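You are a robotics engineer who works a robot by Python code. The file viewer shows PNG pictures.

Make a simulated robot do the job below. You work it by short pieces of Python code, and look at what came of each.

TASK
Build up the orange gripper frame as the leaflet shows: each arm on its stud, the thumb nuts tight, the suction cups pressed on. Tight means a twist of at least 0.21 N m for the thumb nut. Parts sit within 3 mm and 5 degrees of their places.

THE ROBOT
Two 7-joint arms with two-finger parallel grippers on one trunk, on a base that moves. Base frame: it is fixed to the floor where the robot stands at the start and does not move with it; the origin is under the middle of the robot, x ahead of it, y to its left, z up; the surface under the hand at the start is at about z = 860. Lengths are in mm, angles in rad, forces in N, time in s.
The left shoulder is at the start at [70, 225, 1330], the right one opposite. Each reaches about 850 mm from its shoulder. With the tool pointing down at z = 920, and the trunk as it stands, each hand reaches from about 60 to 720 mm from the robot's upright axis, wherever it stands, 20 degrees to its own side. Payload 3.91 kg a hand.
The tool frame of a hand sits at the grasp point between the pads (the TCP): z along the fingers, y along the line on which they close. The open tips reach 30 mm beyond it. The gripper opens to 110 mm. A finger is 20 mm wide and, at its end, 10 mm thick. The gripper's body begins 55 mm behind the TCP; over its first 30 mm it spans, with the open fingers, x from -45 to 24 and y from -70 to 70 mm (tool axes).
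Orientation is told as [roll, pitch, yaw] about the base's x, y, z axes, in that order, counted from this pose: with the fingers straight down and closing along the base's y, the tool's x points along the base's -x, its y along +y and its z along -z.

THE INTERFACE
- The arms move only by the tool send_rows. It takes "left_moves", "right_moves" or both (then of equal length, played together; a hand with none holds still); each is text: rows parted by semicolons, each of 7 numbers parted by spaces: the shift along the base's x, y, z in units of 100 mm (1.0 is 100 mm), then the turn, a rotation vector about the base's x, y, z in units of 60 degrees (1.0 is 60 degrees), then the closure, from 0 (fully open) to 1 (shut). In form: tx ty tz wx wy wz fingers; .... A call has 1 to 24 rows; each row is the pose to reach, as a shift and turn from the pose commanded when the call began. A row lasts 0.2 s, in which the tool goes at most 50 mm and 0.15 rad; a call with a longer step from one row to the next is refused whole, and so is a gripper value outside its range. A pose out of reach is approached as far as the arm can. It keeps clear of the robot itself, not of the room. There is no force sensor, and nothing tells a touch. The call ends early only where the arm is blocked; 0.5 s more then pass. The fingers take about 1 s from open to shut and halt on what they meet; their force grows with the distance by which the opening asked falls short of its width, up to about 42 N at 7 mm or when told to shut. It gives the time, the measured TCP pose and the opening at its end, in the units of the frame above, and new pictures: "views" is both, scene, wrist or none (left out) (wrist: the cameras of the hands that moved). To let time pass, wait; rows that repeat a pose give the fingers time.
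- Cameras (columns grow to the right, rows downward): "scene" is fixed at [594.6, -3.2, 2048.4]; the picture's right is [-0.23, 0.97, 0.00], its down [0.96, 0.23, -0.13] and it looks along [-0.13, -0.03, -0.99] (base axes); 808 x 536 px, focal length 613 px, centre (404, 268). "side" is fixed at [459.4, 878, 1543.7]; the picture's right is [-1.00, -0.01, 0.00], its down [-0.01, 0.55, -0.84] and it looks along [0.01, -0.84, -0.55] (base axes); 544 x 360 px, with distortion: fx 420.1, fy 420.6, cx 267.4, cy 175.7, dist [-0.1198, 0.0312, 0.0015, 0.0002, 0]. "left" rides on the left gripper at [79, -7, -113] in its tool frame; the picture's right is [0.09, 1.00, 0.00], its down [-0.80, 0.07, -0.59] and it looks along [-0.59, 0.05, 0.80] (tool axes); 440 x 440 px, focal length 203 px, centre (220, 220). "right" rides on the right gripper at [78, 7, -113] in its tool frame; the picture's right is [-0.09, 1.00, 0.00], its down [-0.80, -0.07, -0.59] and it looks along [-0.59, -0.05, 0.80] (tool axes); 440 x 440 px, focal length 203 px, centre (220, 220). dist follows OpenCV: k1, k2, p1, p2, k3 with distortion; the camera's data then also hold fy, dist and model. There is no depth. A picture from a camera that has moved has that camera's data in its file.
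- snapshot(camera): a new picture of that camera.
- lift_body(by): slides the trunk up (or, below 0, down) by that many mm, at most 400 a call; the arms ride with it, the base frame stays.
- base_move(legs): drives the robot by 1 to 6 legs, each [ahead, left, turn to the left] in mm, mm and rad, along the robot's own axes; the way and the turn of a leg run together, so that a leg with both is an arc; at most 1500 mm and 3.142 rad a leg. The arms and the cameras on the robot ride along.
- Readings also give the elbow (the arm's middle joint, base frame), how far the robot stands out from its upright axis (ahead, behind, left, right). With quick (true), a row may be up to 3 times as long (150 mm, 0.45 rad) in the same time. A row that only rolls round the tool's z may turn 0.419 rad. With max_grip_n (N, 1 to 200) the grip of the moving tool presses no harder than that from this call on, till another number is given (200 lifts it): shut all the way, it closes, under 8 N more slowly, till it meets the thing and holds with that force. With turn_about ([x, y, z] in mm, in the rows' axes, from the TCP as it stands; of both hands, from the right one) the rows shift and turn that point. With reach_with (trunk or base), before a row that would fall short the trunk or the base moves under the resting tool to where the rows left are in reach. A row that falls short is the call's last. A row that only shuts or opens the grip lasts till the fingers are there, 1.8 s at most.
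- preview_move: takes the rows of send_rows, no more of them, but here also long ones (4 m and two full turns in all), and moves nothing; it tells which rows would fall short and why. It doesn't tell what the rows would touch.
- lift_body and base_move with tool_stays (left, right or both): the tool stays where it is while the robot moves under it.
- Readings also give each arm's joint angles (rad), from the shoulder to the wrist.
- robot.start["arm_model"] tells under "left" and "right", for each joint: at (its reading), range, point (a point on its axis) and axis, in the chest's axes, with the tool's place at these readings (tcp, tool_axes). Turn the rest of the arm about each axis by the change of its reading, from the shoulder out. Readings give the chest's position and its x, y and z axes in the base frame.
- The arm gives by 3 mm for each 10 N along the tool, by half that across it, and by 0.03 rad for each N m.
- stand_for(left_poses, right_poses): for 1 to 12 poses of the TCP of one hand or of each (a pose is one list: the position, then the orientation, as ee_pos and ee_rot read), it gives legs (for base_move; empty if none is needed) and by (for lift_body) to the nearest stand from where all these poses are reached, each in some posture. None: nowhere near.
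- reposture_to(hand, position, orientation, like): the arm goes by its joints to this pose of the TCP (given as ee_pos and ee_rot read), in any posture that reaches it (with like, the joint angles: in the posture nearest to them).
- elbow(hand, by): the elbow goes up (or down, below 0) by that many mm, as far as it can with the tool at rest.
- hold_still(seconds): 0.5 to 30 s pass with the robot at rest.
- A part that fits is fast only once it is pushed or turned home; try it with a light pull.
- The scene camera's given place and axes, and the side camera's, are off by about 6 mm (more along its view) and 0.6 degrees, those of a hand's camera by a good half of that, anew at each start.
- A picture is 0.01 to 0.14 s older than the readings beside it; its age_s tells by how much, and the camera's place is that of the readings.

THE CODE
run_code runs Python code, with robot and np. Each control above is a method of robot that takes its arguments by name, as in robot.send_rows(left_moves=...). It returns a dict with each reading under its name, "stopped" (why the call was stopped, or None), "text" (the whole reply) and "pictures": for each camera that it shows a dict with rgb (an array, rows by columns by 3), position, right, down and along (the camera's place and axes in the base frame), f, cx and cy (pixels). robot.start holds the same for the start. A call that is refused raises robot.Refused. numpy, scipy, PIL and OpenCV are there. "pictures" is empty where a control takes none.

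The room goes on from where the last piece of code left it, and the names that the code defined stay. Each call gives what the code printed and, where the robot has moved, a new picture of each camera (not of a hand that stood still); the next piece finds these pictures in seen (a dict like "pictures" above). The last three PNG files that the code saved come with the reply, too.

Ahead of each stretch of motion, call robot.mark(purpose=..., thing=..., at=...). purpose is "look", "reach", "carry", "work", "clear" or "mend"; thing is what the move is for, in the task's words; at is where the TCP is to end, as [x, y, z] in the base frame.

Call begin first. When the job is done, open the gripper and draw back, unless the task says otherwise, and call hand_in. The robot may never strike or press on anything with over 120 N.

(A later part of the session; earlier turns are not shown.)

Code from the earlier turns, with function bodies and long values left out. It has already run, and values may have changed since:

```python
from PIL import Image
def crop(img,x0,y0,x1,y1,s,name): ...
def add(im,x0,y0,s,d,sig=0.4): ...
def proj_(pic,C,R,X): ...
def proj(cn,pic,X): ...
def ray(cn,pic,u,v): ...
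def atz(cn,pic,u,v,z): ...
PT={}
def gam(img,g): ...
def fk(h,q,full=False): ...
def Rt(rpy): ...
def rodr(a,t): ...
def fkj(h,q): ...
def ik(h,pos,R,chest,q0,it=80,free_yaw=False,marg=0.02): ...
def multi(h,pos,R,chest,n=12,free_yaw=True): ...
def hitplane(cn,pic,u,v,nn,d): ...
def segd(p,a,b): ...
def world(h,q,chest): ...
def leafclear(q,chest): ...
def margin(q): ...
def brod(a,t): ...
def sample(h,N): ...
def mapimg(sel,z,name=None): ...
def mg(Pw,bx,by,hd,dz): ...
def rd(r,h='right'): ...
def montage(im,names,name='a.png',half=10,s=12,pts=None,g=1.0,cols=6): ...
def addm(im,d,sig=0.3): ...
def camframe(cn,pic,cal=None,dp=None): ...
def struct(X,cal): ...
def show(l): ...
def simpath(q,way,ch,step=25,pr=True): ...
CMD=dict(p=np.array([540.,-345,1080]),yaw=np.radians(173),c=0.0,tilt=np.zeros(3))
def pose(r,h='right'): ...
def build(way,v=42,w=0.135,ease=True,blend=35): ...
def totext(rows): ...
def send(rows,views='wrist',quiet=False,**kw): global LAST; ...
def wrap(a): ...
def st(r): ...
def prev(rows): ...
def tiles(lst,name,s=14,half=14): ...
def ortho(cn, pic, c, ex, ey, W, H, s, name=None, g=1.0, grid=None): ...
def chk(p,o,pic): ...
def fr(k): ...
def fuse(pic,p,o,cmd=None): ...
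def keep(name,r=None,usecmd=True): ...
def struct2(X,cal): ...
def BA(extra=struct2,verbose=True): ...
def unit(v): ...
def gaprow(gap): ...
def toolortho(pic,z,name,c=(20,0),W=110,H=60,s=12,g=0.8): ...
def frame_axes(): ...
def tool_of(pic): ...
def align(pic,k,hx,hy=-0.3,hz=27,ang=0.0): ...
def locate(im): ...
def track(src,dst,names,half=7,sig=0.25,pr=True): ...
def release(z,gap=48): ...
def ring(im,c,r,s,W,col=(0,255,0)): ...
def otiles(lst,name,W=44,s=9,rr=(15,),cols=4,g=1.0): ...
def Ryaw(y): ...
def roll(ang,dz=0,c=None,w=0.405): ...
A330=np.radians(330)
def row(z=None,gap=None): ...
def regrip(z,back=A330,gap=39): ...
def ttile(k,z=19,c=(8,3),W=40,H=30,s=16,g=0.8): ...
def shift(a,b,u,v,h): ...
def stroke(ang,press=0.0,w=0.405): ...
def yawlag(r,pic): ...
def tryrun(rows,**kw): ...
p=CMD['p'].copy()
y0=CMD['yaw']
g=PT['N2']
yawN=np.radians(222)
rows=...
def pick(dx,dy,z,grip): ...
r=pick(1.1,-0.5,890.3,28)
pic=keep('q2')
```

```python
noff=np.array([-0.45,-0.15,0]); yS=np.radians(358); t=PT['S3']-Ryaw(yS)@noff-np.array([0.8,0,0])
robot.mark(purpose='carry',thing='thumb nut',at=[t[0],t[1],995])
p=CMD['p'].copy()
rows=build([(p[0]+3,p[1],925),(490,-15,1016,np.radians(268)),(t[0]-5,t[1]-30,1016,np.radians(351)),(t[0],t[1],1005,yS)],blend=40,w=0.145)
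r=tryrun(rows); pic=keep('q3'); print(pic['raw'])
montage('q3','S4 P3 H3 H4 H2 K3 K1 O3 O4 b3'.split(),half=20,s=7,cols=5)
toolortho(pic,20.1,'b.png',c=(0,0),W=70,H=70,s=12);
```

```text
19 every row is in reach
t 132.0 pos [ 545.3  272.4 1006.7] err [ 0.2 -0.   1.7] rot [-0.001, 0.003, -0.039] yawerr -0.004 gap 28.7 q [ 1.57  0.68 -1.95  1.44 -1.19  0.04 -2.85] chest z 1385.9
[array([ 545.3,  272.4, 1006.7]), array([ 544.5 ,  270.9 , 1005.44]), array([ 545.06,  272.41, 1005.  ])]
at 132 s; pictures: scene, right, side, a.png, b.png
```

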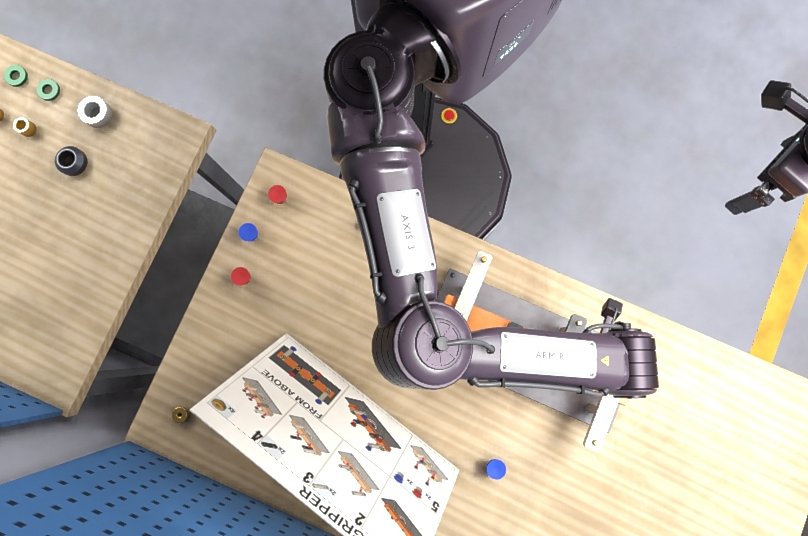

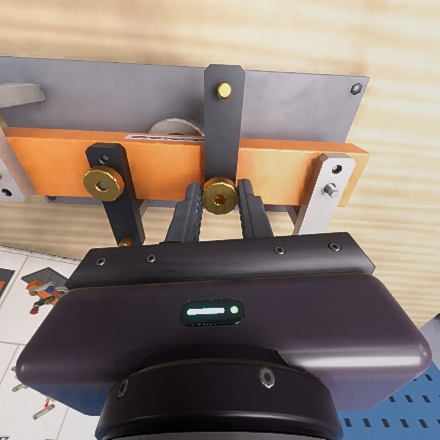

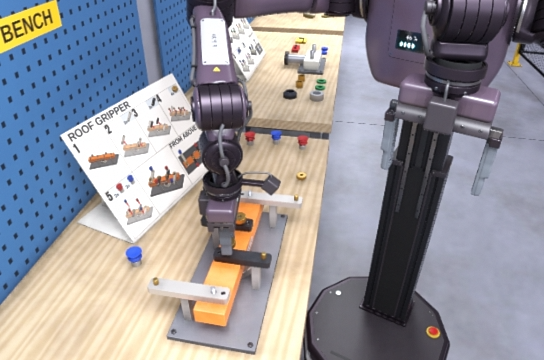

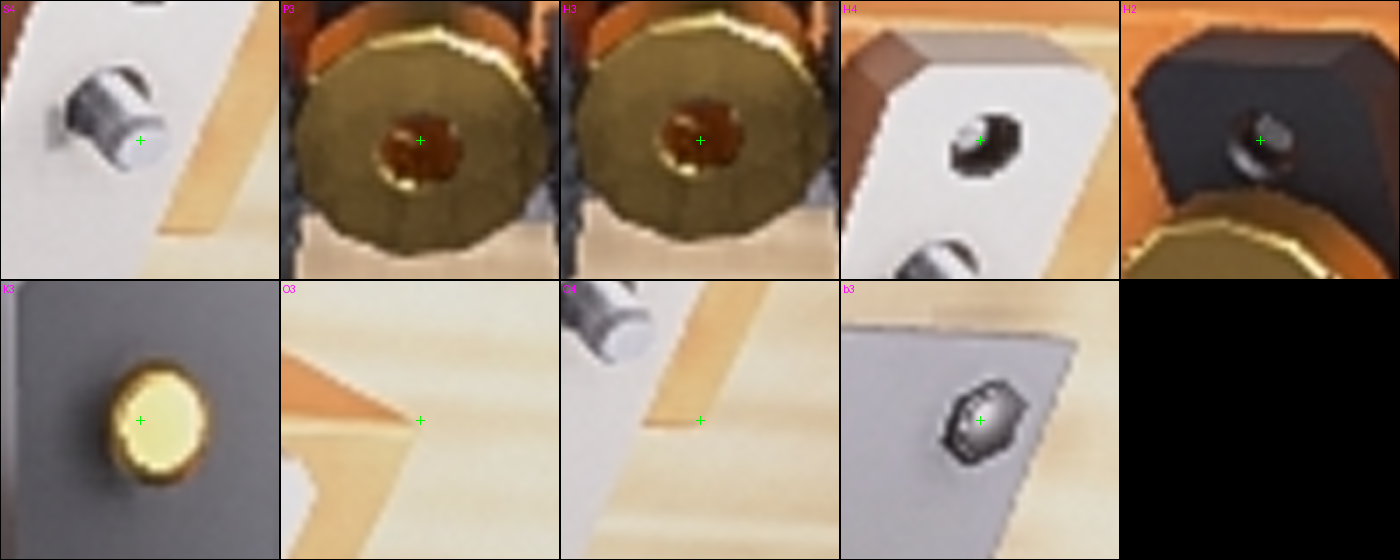

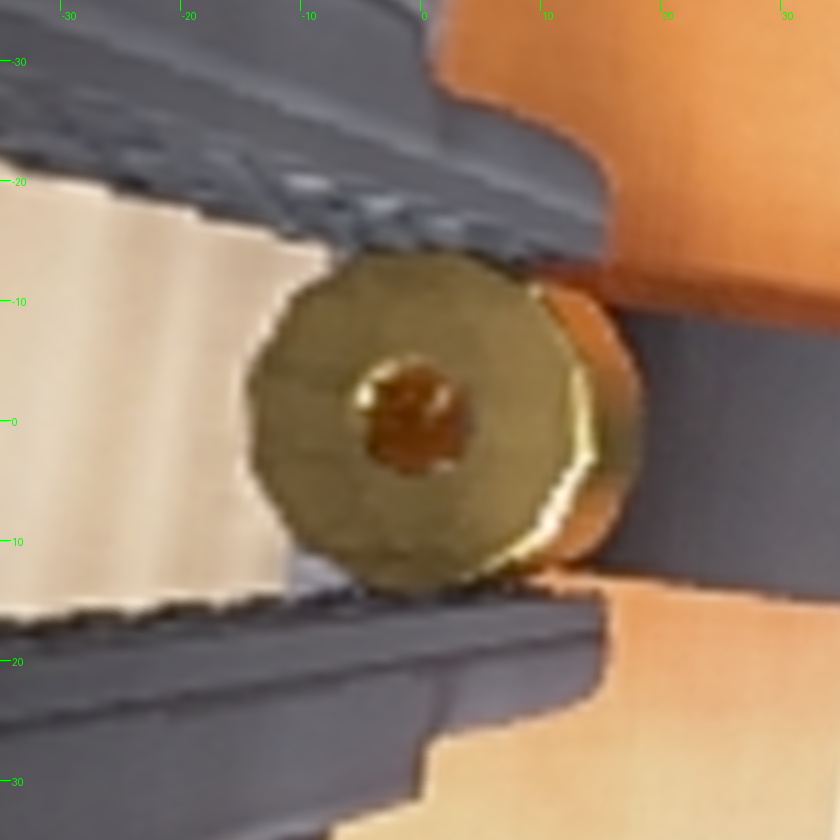

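```python
addm('q3',dict(S4=(141,144),H4=(985,145),H2=(1260,146),K3=(160,422),O3=(418,425),O4=(694,428),b3=(984,421)),0.25)
PT['M2']=PT['S2']+[0,0,3]
montage('q3','S2 M2 P2 P4 H1'.split(),half=16,s=9,cols=5)
BA(); show('S2 S3 S4 K3'); dv,dy=align(pic,'3',-0.5,-0.1,35)
```

```text
right cal [ 0.13  0.62 -4.58] [0.12 0.02 0.01] sd [0.21 0.56 0.73] [0.06 0.05 0.04]
n4 rms 0.19 dp [-0.4   0.11  0.26] [ 0.04 -0.34 -0.91] []
n5 rms 0.19 dp [ 0.33 -0.23 -0.04] [ 0.36  0.33 -1.77] []
n6 rms 0.28 dp [-0.31  0.3   0.35] [ 0.06 -0.17 -0.86] [('S1', [0.9, 0.0])]
n8 rms 0.31 dp [ 0.13 -0.19 -0.28] [ 0.36  0.62 -0.79] [('S1', [1.0, -0.0])]
q3 rms 0.27 dp [-0.07 -0.28  0.17] [-0.34  0.39 -1.47] []
S2 [529.5, 174.0, 965.4]; S3 [546.4, 272.3, 965.8]; S4 [563.4, 370.8, 965.5]; K3 [475.0, 283.7, 965.9]
tool [ 544.87  271.9  1005.44] vs cmd [-0.19 -0.52  0.44] tilt [-3.08 -0.9 ] to stud: n 1.05 e 0.76 z -4.61 dyaw 3.0067
at 132 s; pictures: a.png
```

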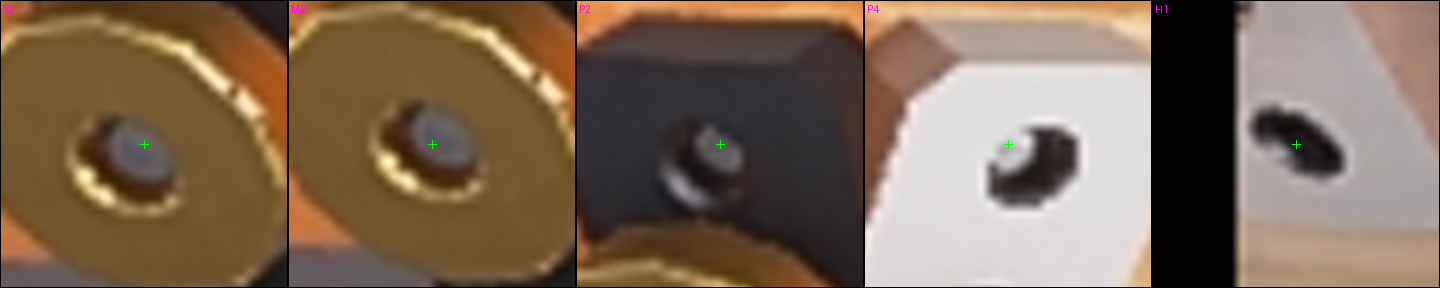

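```python
addm('q3',dict(S2=(141,150),P2=(720,149),P4=(1008,149)),0.3); locate('q3'); dv,dy=align(pic,'3',-0.5,-0.1,35)
p=CMD['p']+[dv[0],dv[1],0]; y=CMD['yaw']
r=send([[p[0],p[1],z,y,1] for z in (1003.5,1001.5,999,996.5,994.5,993)]); pic=keep('q4',usecmd=False); print(pic['raw'])
track('q3','q4','S4 S2 H4 K3 O3 O4 b3'.split()); locate('q4'); dv,dy=align(pic,'3',-0.5,-0.1,35)
Image.fromarray(np.hstack([ttile('n5'),ttile('q4',z=20.1)])).save('a.png')
```

```text
dp [-0.13 -0.48  0.29] [-0.16  0.31 -0.27] rms 0.29 [('O4', [0.8, -0.4])]
tool [ 544.75  271.84 1005.21] vs cmd [-0.31 -0.57  0.21] tilt [-3.18 -0.24] to stud: n 1.16 e 0.81 z -4.38 dyaw 3.0078
t 133.5 pos [547.2 271.8 994.7] err [ 0.9 -1.2  1.7] rot [0.0, 0.003, -0.041] yawerr -0.006 gap 28.7 q [ 1.54  0.67 -1.96  1.42 -1.17  0.04 -2.86] chest z 1385.9
[array([547.2, 271.8, 994.7]), array([547.18, 271.73, 993.43])]
[('S4', [0.53, -0.5], 0.98), ('S2', [0.9, -1.3], 0.93), ('H4', [0.59, -0.44], 0.99), ('K3', [0.45, -0.66], 0.99), ('O3', [0.53, -0.53], 0.99), ('O4', [0.38, -0.22], 0.96), ('b3', [0.39, -0.56], 0.96)]
dp [ 0.42 -0.72  0.25] [-0.33  1.33  0.37] rms 0.28 [('H4', [-0.5, -0.2]), ('O4', [0.5, -0.1])]
tool [546.87 272.42 993.47] vs cmd [ 0.53 -0.59  0.47] tilt [-2.93  1.29] to stud: n -0.83 e -0.17 z 7.36 dyaw 3.0091
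at 134 s; pictures: scene, right, side, a.png
```

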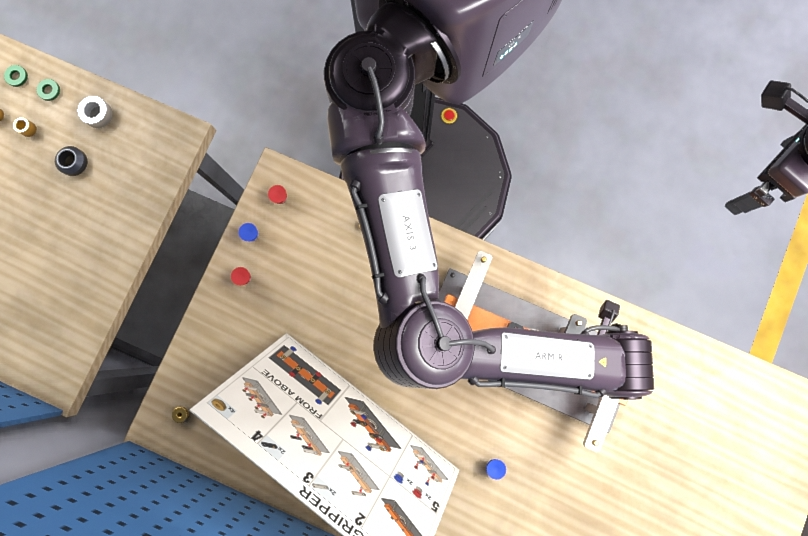

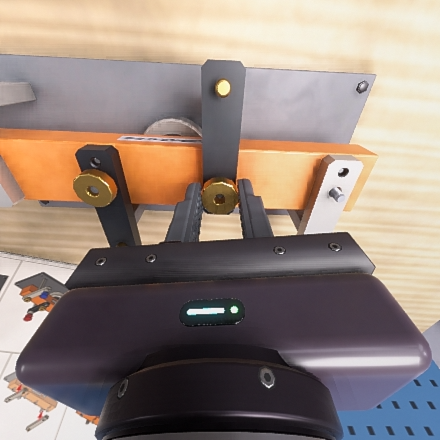

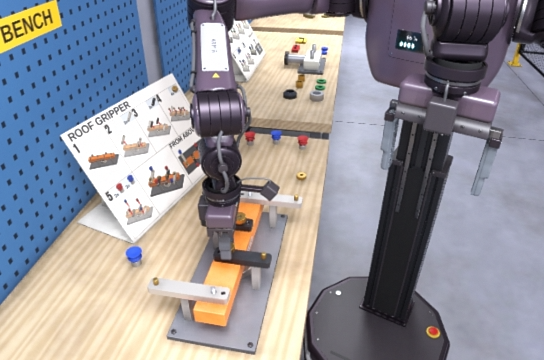

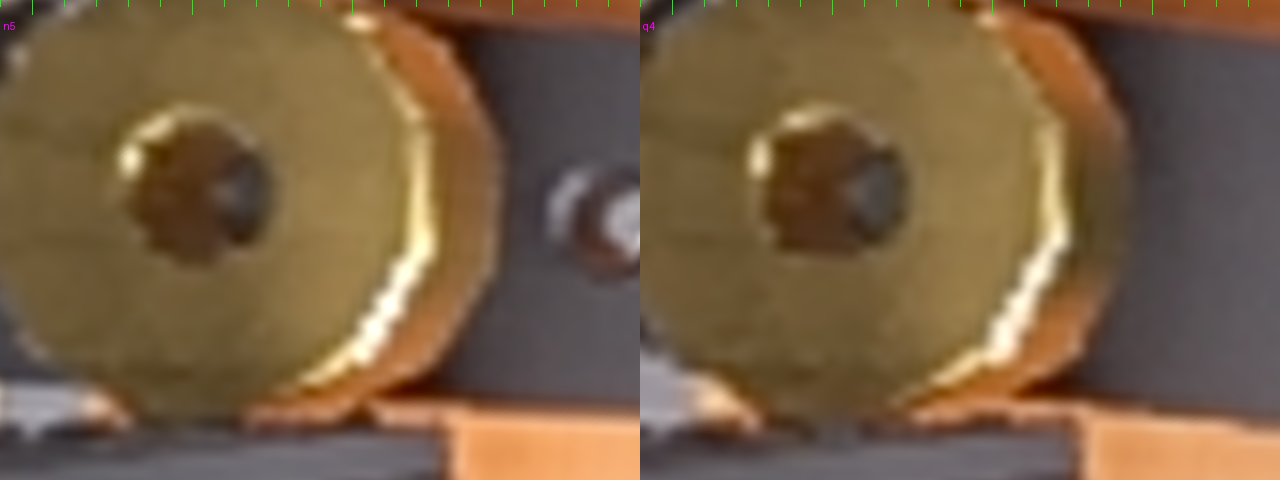

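```python
def screw(tag,zc,first=A330,dxy=(0,0)):
    robot.mark(purpose='work',thing='thumb nut',at=[CMD['p'][0],CMD['p'][1],zc-5])
    rows=roll(-first); rows[:,2]=np.linspace(zc-2.3,zc-3.2,len(rows)); rows[:,:2]+=dxy
    r0=row(zc-2.2); r0[:2]+=dxy
    r=tryrun(np.vstack([r0,rows])); keep(tag+'s0',usecmd=False); print('lag',yawlag(r,None)*1000); T=[ttile(tag+'s0',c=(0,0),W=36,H=36,s=9)]
    z=zc-1.25*first/(2*np.pi)
    for i in range(1,4):
        regrip(z); r=stroke(A330,press=0.6); z-=1.146; keep(tag+'s%d'%i,usecmd=False); lag=yawlag(r,None); print('lag',lag*1000); T.append(ttile(tag+'s%d'%i,c=(0,0),W=36,H=36,s=9))
        if lag.mean()>0.006: break
    Image.fromarray(np.hstack(T)).save('a.png'); return z
nF,eF=frame_axes()
z=screw('q',993.9,dxy=(-0.5*nF)[:2])
```

```text
16 every row is in reach
t 137.1 pos [545.3 272.3 993.8] err [-0.6 -0.8  3.1] rot [-0.003, 0.003, 0.491] yawerr 0.002 gap 28.7 q [ 1.32  0.69 -1.58  1.36 -1.36 -0.16  2.77] chest z 1383.5
lag [2.31 2.73]
t 142.1 pos [546.3 271.8 993.9] err [ 0.4 -1.3  1.1] rot [0.0, 0.001, -0.039] yawerr -0.004 gap 28.7 q [ 1.74  0.58 -2.28  1.47 -0.97  0.19 -2.73] chest z 1382.8
t 145.5 pos [546.3 271.3 992.3] err [ 0.4 -1.8  1.3] rot [-0.001, 0.002, 0.487] yawerr -0.002 gap 28.7 q [ 1.33  0.7  -1.62  1.36 -1.34 -0.13  2.79] chest z 1382.7
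lag [-1.69 -2.96]
t 150.6 pos [546.4 271.8 992.4] err [ 0.5 -1.3  0.8] rot [-0.005, 0.0, -0.032] yawerr 0.003 gap 28.7 q [ 1.77  0.55 -2.34  1.48 -0.93  0.22 -2.7 ] chest z 1382.6
t 154.0 pos [546.5 271.7 990.9] err [ 0.6 -1.4  1. ] rot [-0.002, 0.003, 0.485] yawerr -0.004 gap 28.7 q [ 1.3   0.69 -1.57  1.35 -1.35 -0.16  2.77] chest z 1385.8
lag [-3.69 -1.05]
t 159.3 pos [546.8 272.1 990.6] err [ 0.9 -1.   0.1] rot [-0.002, 0.004, -0.036] yawerr -0.001 gap 28.7 q [ 1.73  0.58 -2.28  1.46 -0.96  0.19 -2.73] chest z 1383.2
t 162.7 pos [546.4 273.  990.2] err [ 0.5 -0.1  1.5] rot [-0.001, 0.004, 0.484] yawerr -0.005 gap 28.7 q [ 1.27  0.69 -1.52  1.34 -1.37 -0.19  2.76] chest z 1386.2
lag [-4.69 -1.62]
at 163 s; pictures: scene, right, side, a.png
```

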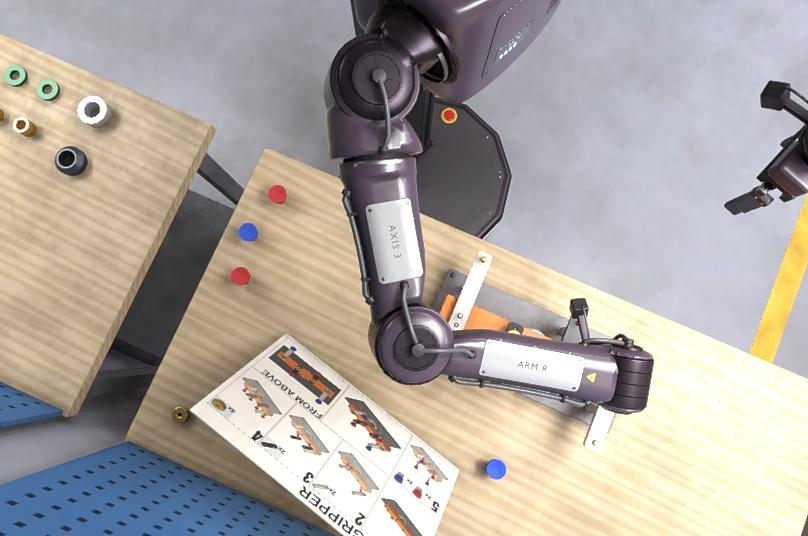

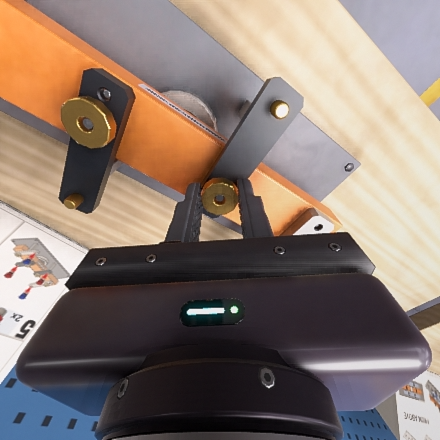

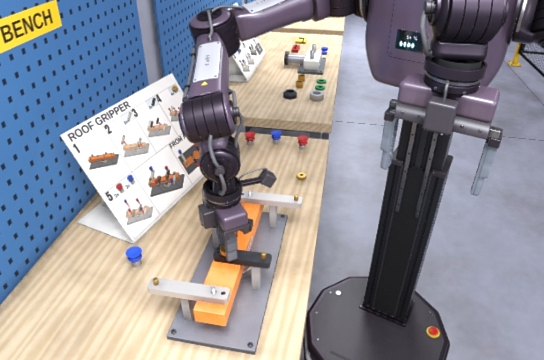

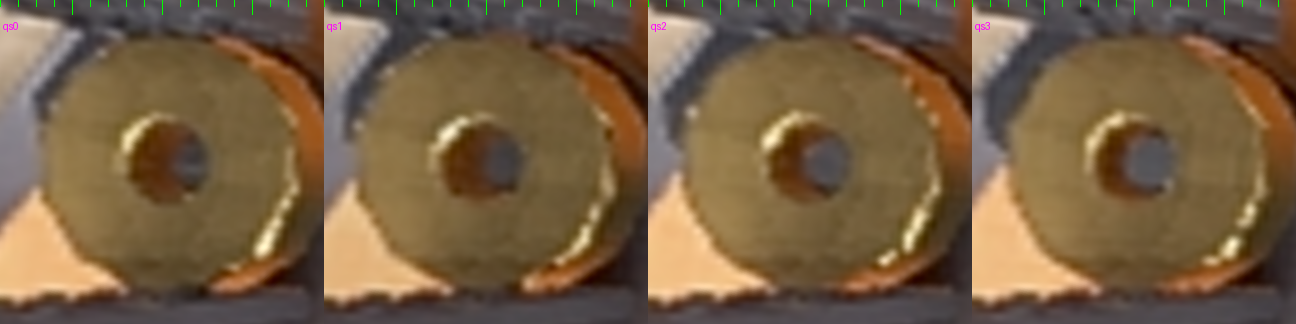

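```python
def home(tag,z,first=190):
    regrip(z); tot=0; a=first
    while True:
        r=stroke(np.radians(a),press=0.05,w=0.36 if a>90 else 0.25); tot+=a; keep(tag+'h',usecmd=False); lag=yawlag(r,None); print(tot,'lag',lag*1000)
        if lag.mean()>0.009 or tot>=330: break
        a=min(47,330-tot)
    Image.fromarray(ttile(tag+'h',c=(0,0),W=40,H=40,s=12,g=1.2)).save('a.png')
home('q',z)
```

```text
t 167.8 pos [545.9 273.2 990. ] err [0.  0.1 0.7] rot [-0.002, 0.001, -0.03] yawerr 0.005 gap 28.7 q [ 1.75  0.56 -2.33  1.46 -0.92  0.21 -2.71] chest z 1386.0
t 170.4 pos [546.3 273.2 989.8] err [0.4 0.1 1.2] rot [0.002, 0.002, 2.931] yawerr -0.001 gap 29.1 q [ 1.38  0.69 -1.71  1.37 -1.29 -0.09  0.36] chest z 1385.6
190 lag [-1.15  2.81]
t 171.6 pos [546.1 273.  989.3] err [ 0.2 -0.1  0.9] rot [-0.002, -0.004, 2.118] yawerr 0.006 gap 28.6 q [ 1.34  0.69 -1.65  1.37 -1.31 -0.13  1.16] chest z 1386.4
237 lag [6.15 7.24]
t 172.7 pos [546.4 273.1 987.7] err [ 0.5  0.  -0.5] rot [0.0, 0.005, 1.296] yawerr 0.004 gap 29.3 q [ 1.31  0.69 -1.59  1.35 -1.34 -0.16  1.97] chest z 1386.4
284 lag [4.46 3.88]
t 173.8 pos [546.4 271.7 988.7] err [ 0.5 -1.4  0.7] rot [-0.001, 0.004, 0.501] yawerr 0.012 gap 28.7 q [ 1.3   0.69 -1.57  1.35 -1.35 -0.16  2.76] chest z 1385.0
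330 lag [12.31 14.46]
at 174 s; pictures: scene, side, a.png
```

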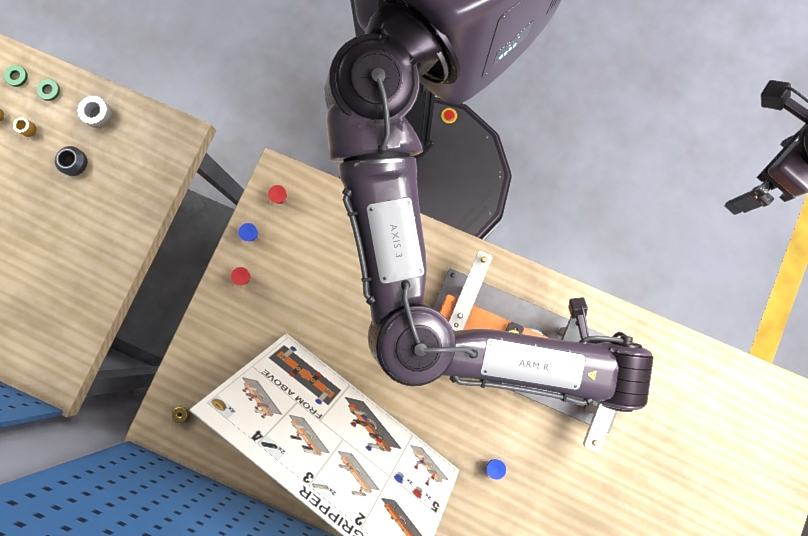

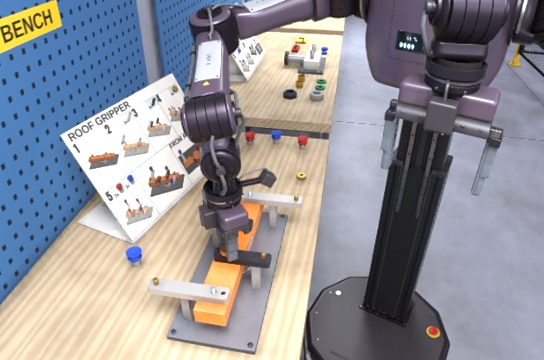

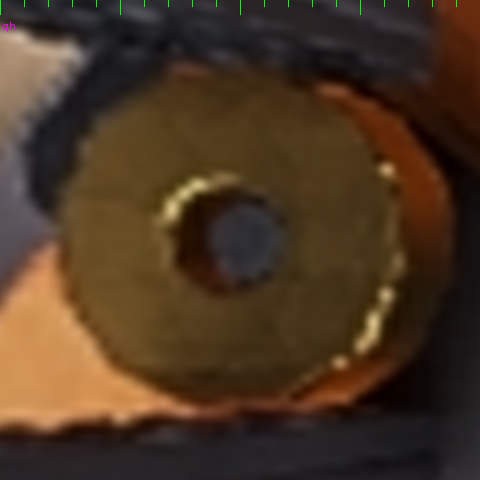

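```python
robot.mark(purpose='clear',thing='thumb nut',at=[CMD['p'][0],CMD['p'][1],1015])
print(np.degrees(CMD['yaw']))
send([row(gap=48)],views='none'); p=CMD['p'].copy(); y0=CMD['yaw']
g=PT['N1']; yawN=np.radians(202)
robot.mark(purpose='reach',thing='thumb nut',at=[g[0],g[1],890])
way=[(p[0],p[1],1018,y0+0.05),(500,0,1010,np.radians(135)),(425,-105,945,np.radians(188)),(g[0],g[1],918,yawN)]
try: r=tryrun(build(way,blend=18,v=46,w=0.26))
except robot.Refused as ex:
    print('refused',ex); r=tryrun(build(way,blend=18,v=46,w=0.147))
pic=keep('r1'); print(pic['raw'])
toolortho(pic,pic['pT'][2]-871.1,'a.png',c=(0,0),W=70,H=70,s=14);
```

```text
28.0
t 174.5 pos [546.6 273.5 988.3] err [0.7 0.4 0.3] rot [-0.001, 0.004, 0.49] yawerr 0.001 gap 47.8 q [ 1.3   0.69 -1.57  1.35 -1.35 -0.16  2.77] chest z 1385.0
14 every row is in reach
refused row 2 steps farther than a row can; nothing moved
23 every row is in reach
t 180.2 pos [ 375.4 -136.8  917.9] err [-0.8  1.3 -0.1] rot [0.0, -0.001, -2.759] yawerr -0.001 gap 47.8 q [ 0.81  1.63 -2.26  2.38 -0.17 -0.77 -0.83] chest z 1387.7
[array([ 375.4, -136.8,  917.9]), array([ 376.54, -138.9 ,  919.62]), array([ 376.21, -138.09,  918.  ])]
at 180 s; pictures: scene, right, side, a.png
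```

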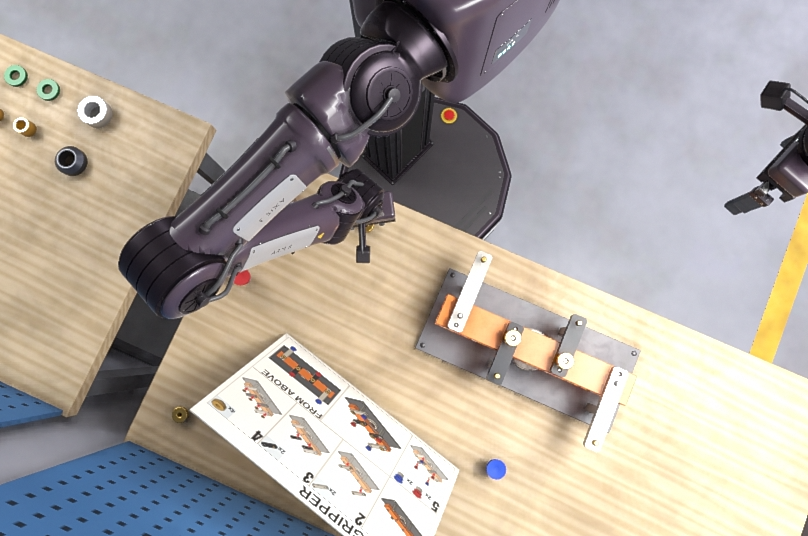

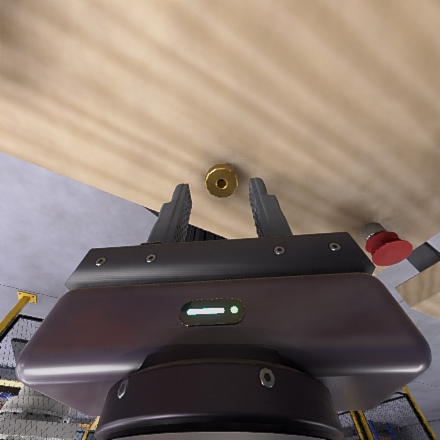

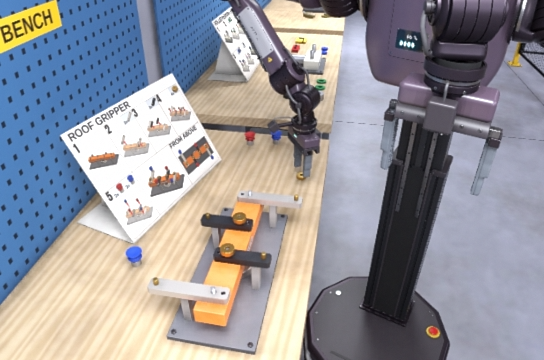

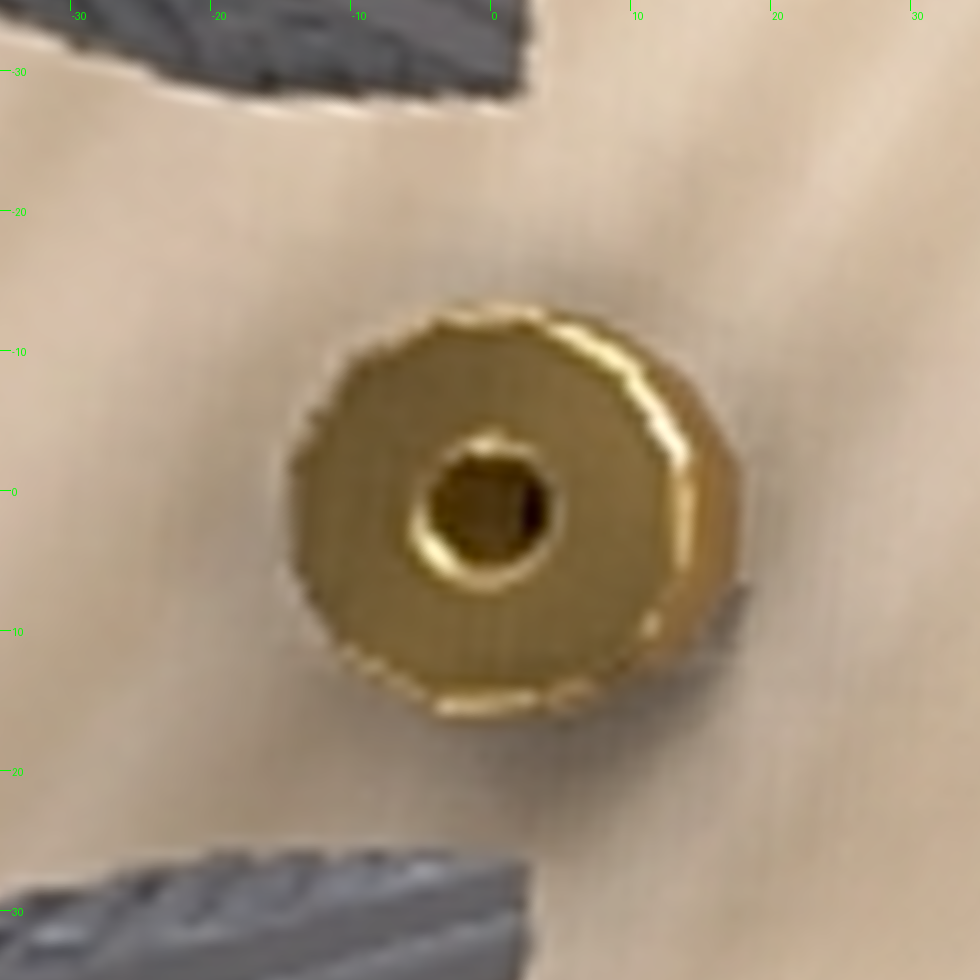

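```python
r=pick(-0.2,1.5,890.0,28); pic=keep('r2'); print(pic['raw'])
toolortho(pic,pic['pT'][2]-871.1,'a.png',c=(0,0),W=70,H=70,s=14); print(pic['pT'])
```

```text
4 every row is in reach
t 182.5 pos [ 376.9 -141.2  891.5] err [ 0.3 -1.6  1.5] rot [0.002, 0.0, -2.76] yawerr -0.002 gap 28.4 q [ 0.77  1.52 -2.27  2.29 -0.1  -0.76 -0.81] chest z 1387.8
[array([ 376.9, -141.2,  891.5]), array([ 376.34, -139.31,  890.44]), array([ 376.59, -139.56,  890.  ])]
[ 376.61 -140.02  890.65]
at 183 s; pictures: scene, right, side, a.png
```

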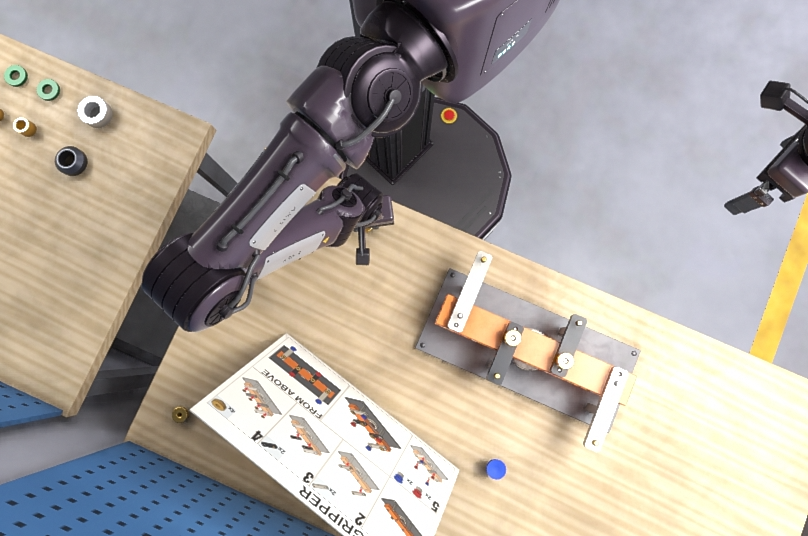

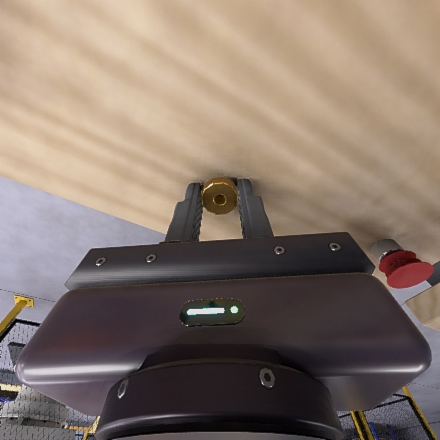

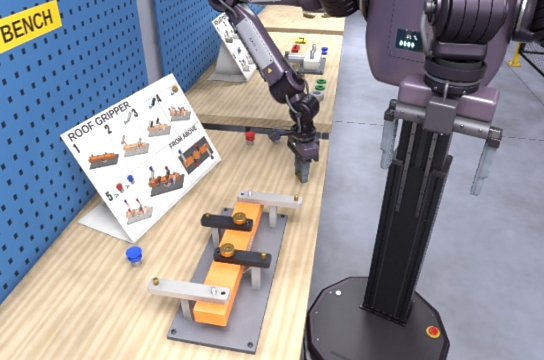

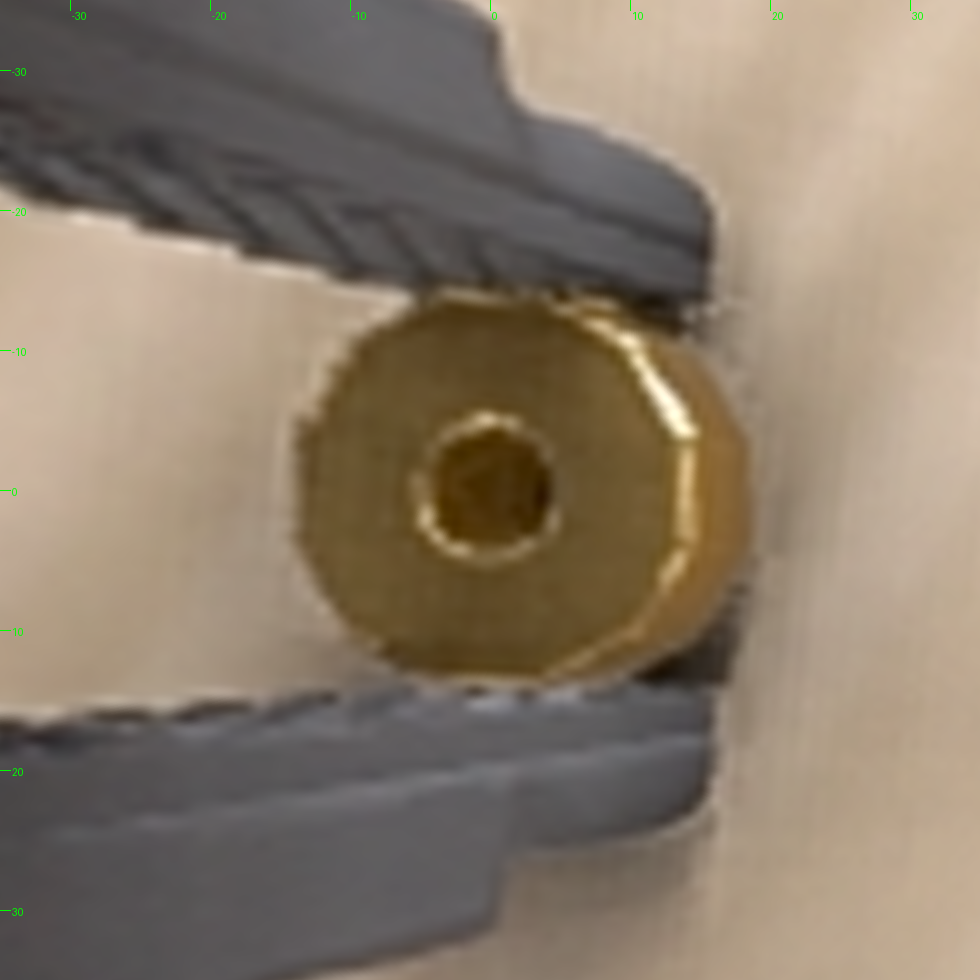

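```python
yS=np.radians(343); t=PT['S4']+np.array([-0.3,0.8,0])
robot.mark(purpose='carry',thing='thumb nut',at=[t[0],t[1],994])
p=CMD['p'].copy()
rows=build([(p[0]+4,p[1],922),(495,-40,1016,np.radians(240)),(t[0]-5,t[1]-30,1016,np.radians(337)),(t[0],t[1],1004.5,yS)],blend=40,w=0.147,v=46)
r=tryrun(rows); pic=keep('r3'); print(pic['raw'])
montage('r3','S3 H3 H4 P4 K3 O3 O4 b3 b4'.split(),half=20,s=7,cols=5)
toolortho(pic,19.6,'b.png',c=(0,0),W=70,H=70,s=12);
```

```text
19 every row is in reach
t 187.5 pos [ 564.5  371.3 1004.8] err [ 1.4 -0.3  0.3] rot [-0.003, 0.002, -0.299] yawerr -0.002 gap 28.4 q [ 1.54  0.28 -2.03  0.83 -1.19  0.28 -2.76] chest z 1383.5
[array([ 564.5,  371.3, 1004.8]), array([ 562.41,  371.43, 1004.98]), array([ 563.14,  371.56, 1004.5 ])]
at 188 s; pictures: scene, right, side, a.png, b.png
```

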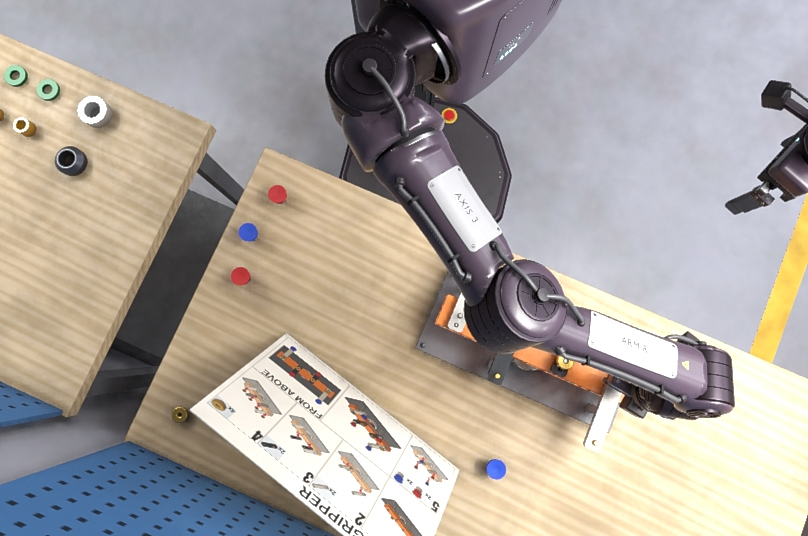

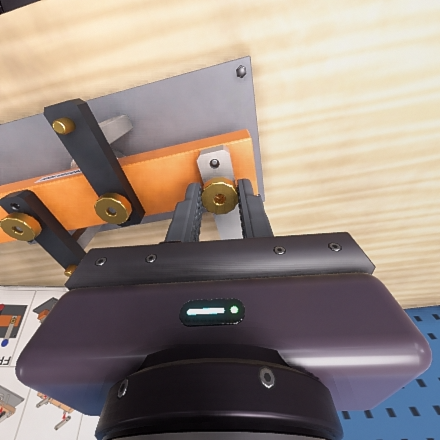

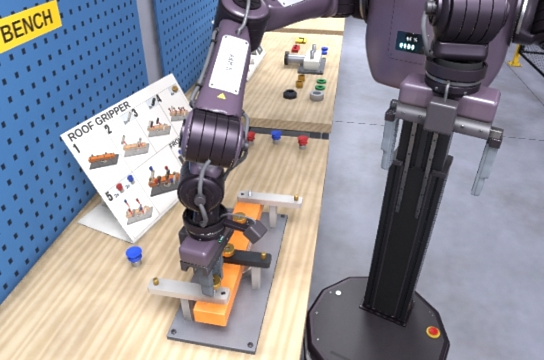

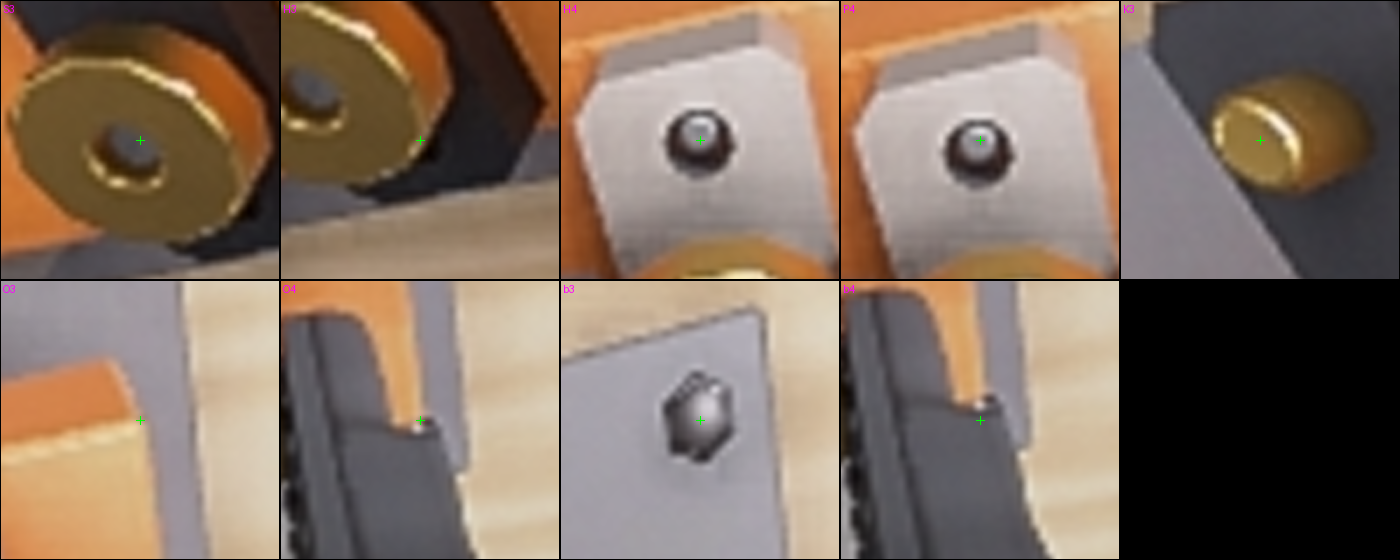

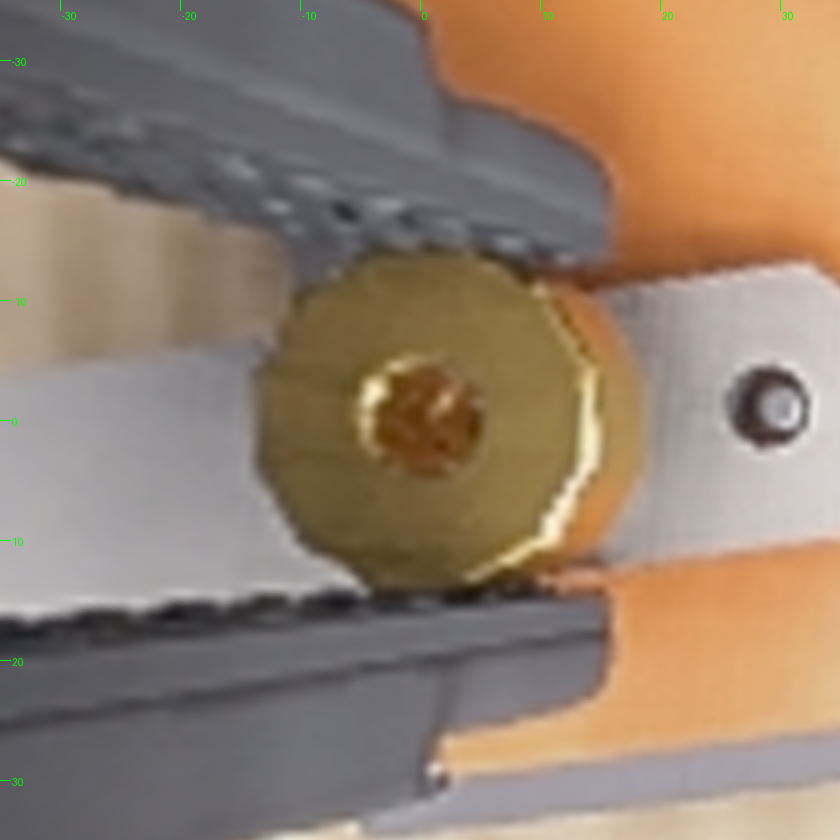

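```python
addm('r3',dict(S3=(134,143),H4=(700,142),P4=(980,141),K3=(1256,140),O3=(143,418),b3=(699,417)),0.25)
locate('r3'); dv,dy=align(pic,'4',0.2,-0.1,34.6)
p=CMD['p']+[dv[0],dv[1],0]; y=CMD['yaw']
if np.hypot(*dv[:2])<2.2:
    r=send([[p[0],p[1],z,y,1] for z in (1003.2,1001.2,998.7,996.2,994,992.3)]); pic=keep('r4',usecmd=False); print(pic['raw'])
    track('r3','r4','S3 H4 K3 O3 b3'.split()); locate('r4'); dv,dy=align(pic,'4',0.2,-0.1,34.6)
    Image.fromarray(np.hstack([ttile('n5'),ttile('r4',z=19.6)])).save('a.png')
```

```text
dp [-0.05 -0.28  0.73] [-0.03  0.05  0.44] rms 0.21 []
tool [ 563.53  371.31 1004.01] vs cmd [ 0.39 -0.25 -0.49] tilt [-2.06 -1.17] to stud: n 0.28 e -0.43 z -3.95 dyaw -3.0136
t 189.1 pos [563.4 370.1 995.2] err [ 0.1 -1.   2.9] rot [-0.005, 0.004, -0.299] yawerr -0.002 gap 28.4 q [ 1.52  0.28 -2.04  0.81 -1.17  0.28 -2.77] chest z 1383.6
[array([563.4, 370.1, 995.2]), array([563.21, 370.14, 994.32])]
[('S3', [-0.04, -1.77], 0.96), ('H4', [-0.22, -0.55], 0.97), ('K3', [-0.95, -1.21], 0.96), ('O3', [-0.35, -0.42], 0.97), ('b3', [-0.5, -0.03], 0.96)]
dp [ 0.45 -0.28  1.37] [ 0.29  0.58 -0.12] rms 0.28 [('S3', [0.6, -0.4])]
tool [564.01 370.4  993.47] vs cmd [ 0.67 -0.69  1.17] tilt [-3.51 -1.59] to stud: n -0.30 e 0.41 z 6.60 dyaw -3.0155
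at 189 s; pictures: scene, right, side, a.png
```

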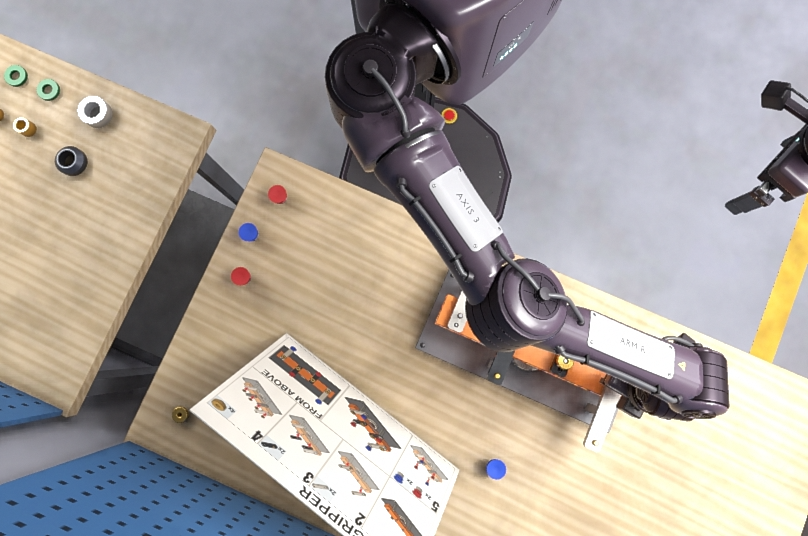

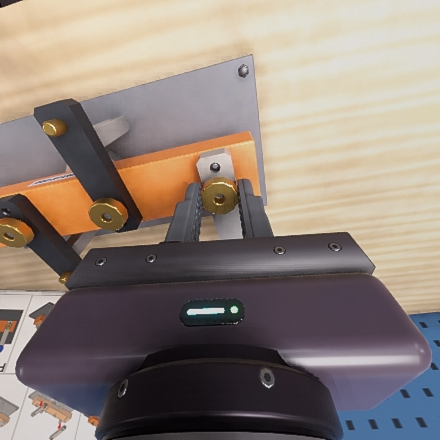

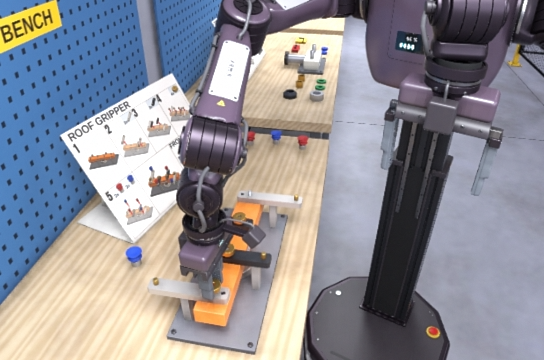

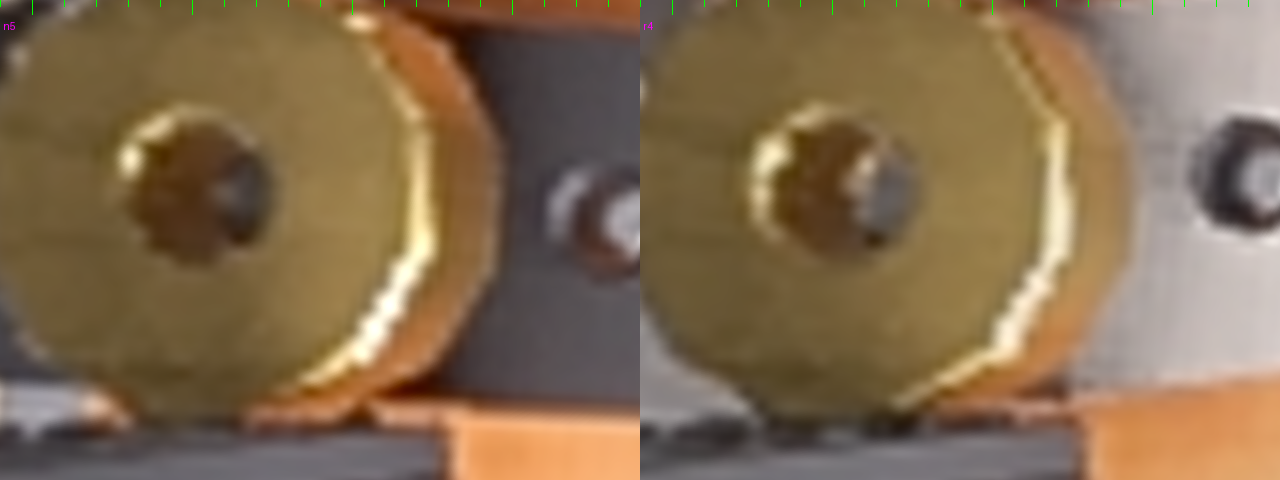

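```python
z=screw('r',994.0,first=np.radians(328))
```

```text
16 every row is in reach
t 192.7 pos [563.8 371.1 993.4] err [0.5 0.  2.6] rot [-0.002, -0.003, 0.269] yawerr 0.007 gap 28.4 q [ 1.16  0.25 -0.89  0.56 -1.48 -0.68  2.48] chest z 1383.6
lag [7.2  6.91]
t 197.9 pos [563.8 370.8 993.6] err [ 0.5 -0.3  0.7] rot [0.0, 0.002, -0.262] yawerr -0.000 gap 28.4 q [ 1.53  0.28 -2.07  0.83 -1.15  0.3  -2.78] chest z 1386.1
t 201.4 pos [564.1 370.1 991.2] err [ 0.8 -1.   0.1] rot [-0.001, 0.002, 0.257] yawerr -0.005 gap 28.4 q [ 1.18  0.26 -0.98  0.56 -1.47 -0.6   2.52] chest z 1382.9
lag [-4.8  -3.42]
t 207.1 pos [562.3 370.8 992.5] err [-1.  -0.3  0.8] rot [0.001, 0.003, -0.257] yawerr 0.005 gap 28.4 q [ 1.55  0.26 -2.14  0.84 -1.1   0.35 -2.74] chest z 1388.2
t 210.6 pos [562.7 371.5 991. ] err [-0.6  0.4  1. ] rot [0.0, 0.003, 0.257] yawerr -0.005 gap 28.4 q [ 1.16  0.25 -0.93  0.55 -1.46 -0.64  2.49] chest z 1388.6
lag [-4.8  -5.61]
t 215.6 pos [564.6 370.6 991.7] err [ 1.3 -0.5  1.1] rot [-0.002, 0.0, -0.264] yawerr -0.002 gap 28.4 q [ 1.54  0.27 -2.12  0.83 -1.12  0.34 -2.75] chest z 1384.9
t 219.0 pos [563.8 370.8 990.2] err [ 0.5 -0.3  1.4] rot [0.001, -0.002, 0.259] yawerr -0.003 gap 28.4 q [ 1.15  0.26 -0.92  0.56 -1.46 -0.66  2.49] chest z 1385.0
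lag [-2.8  -0.82]
at 219 s; pictures: scene, right, side, a.png
```

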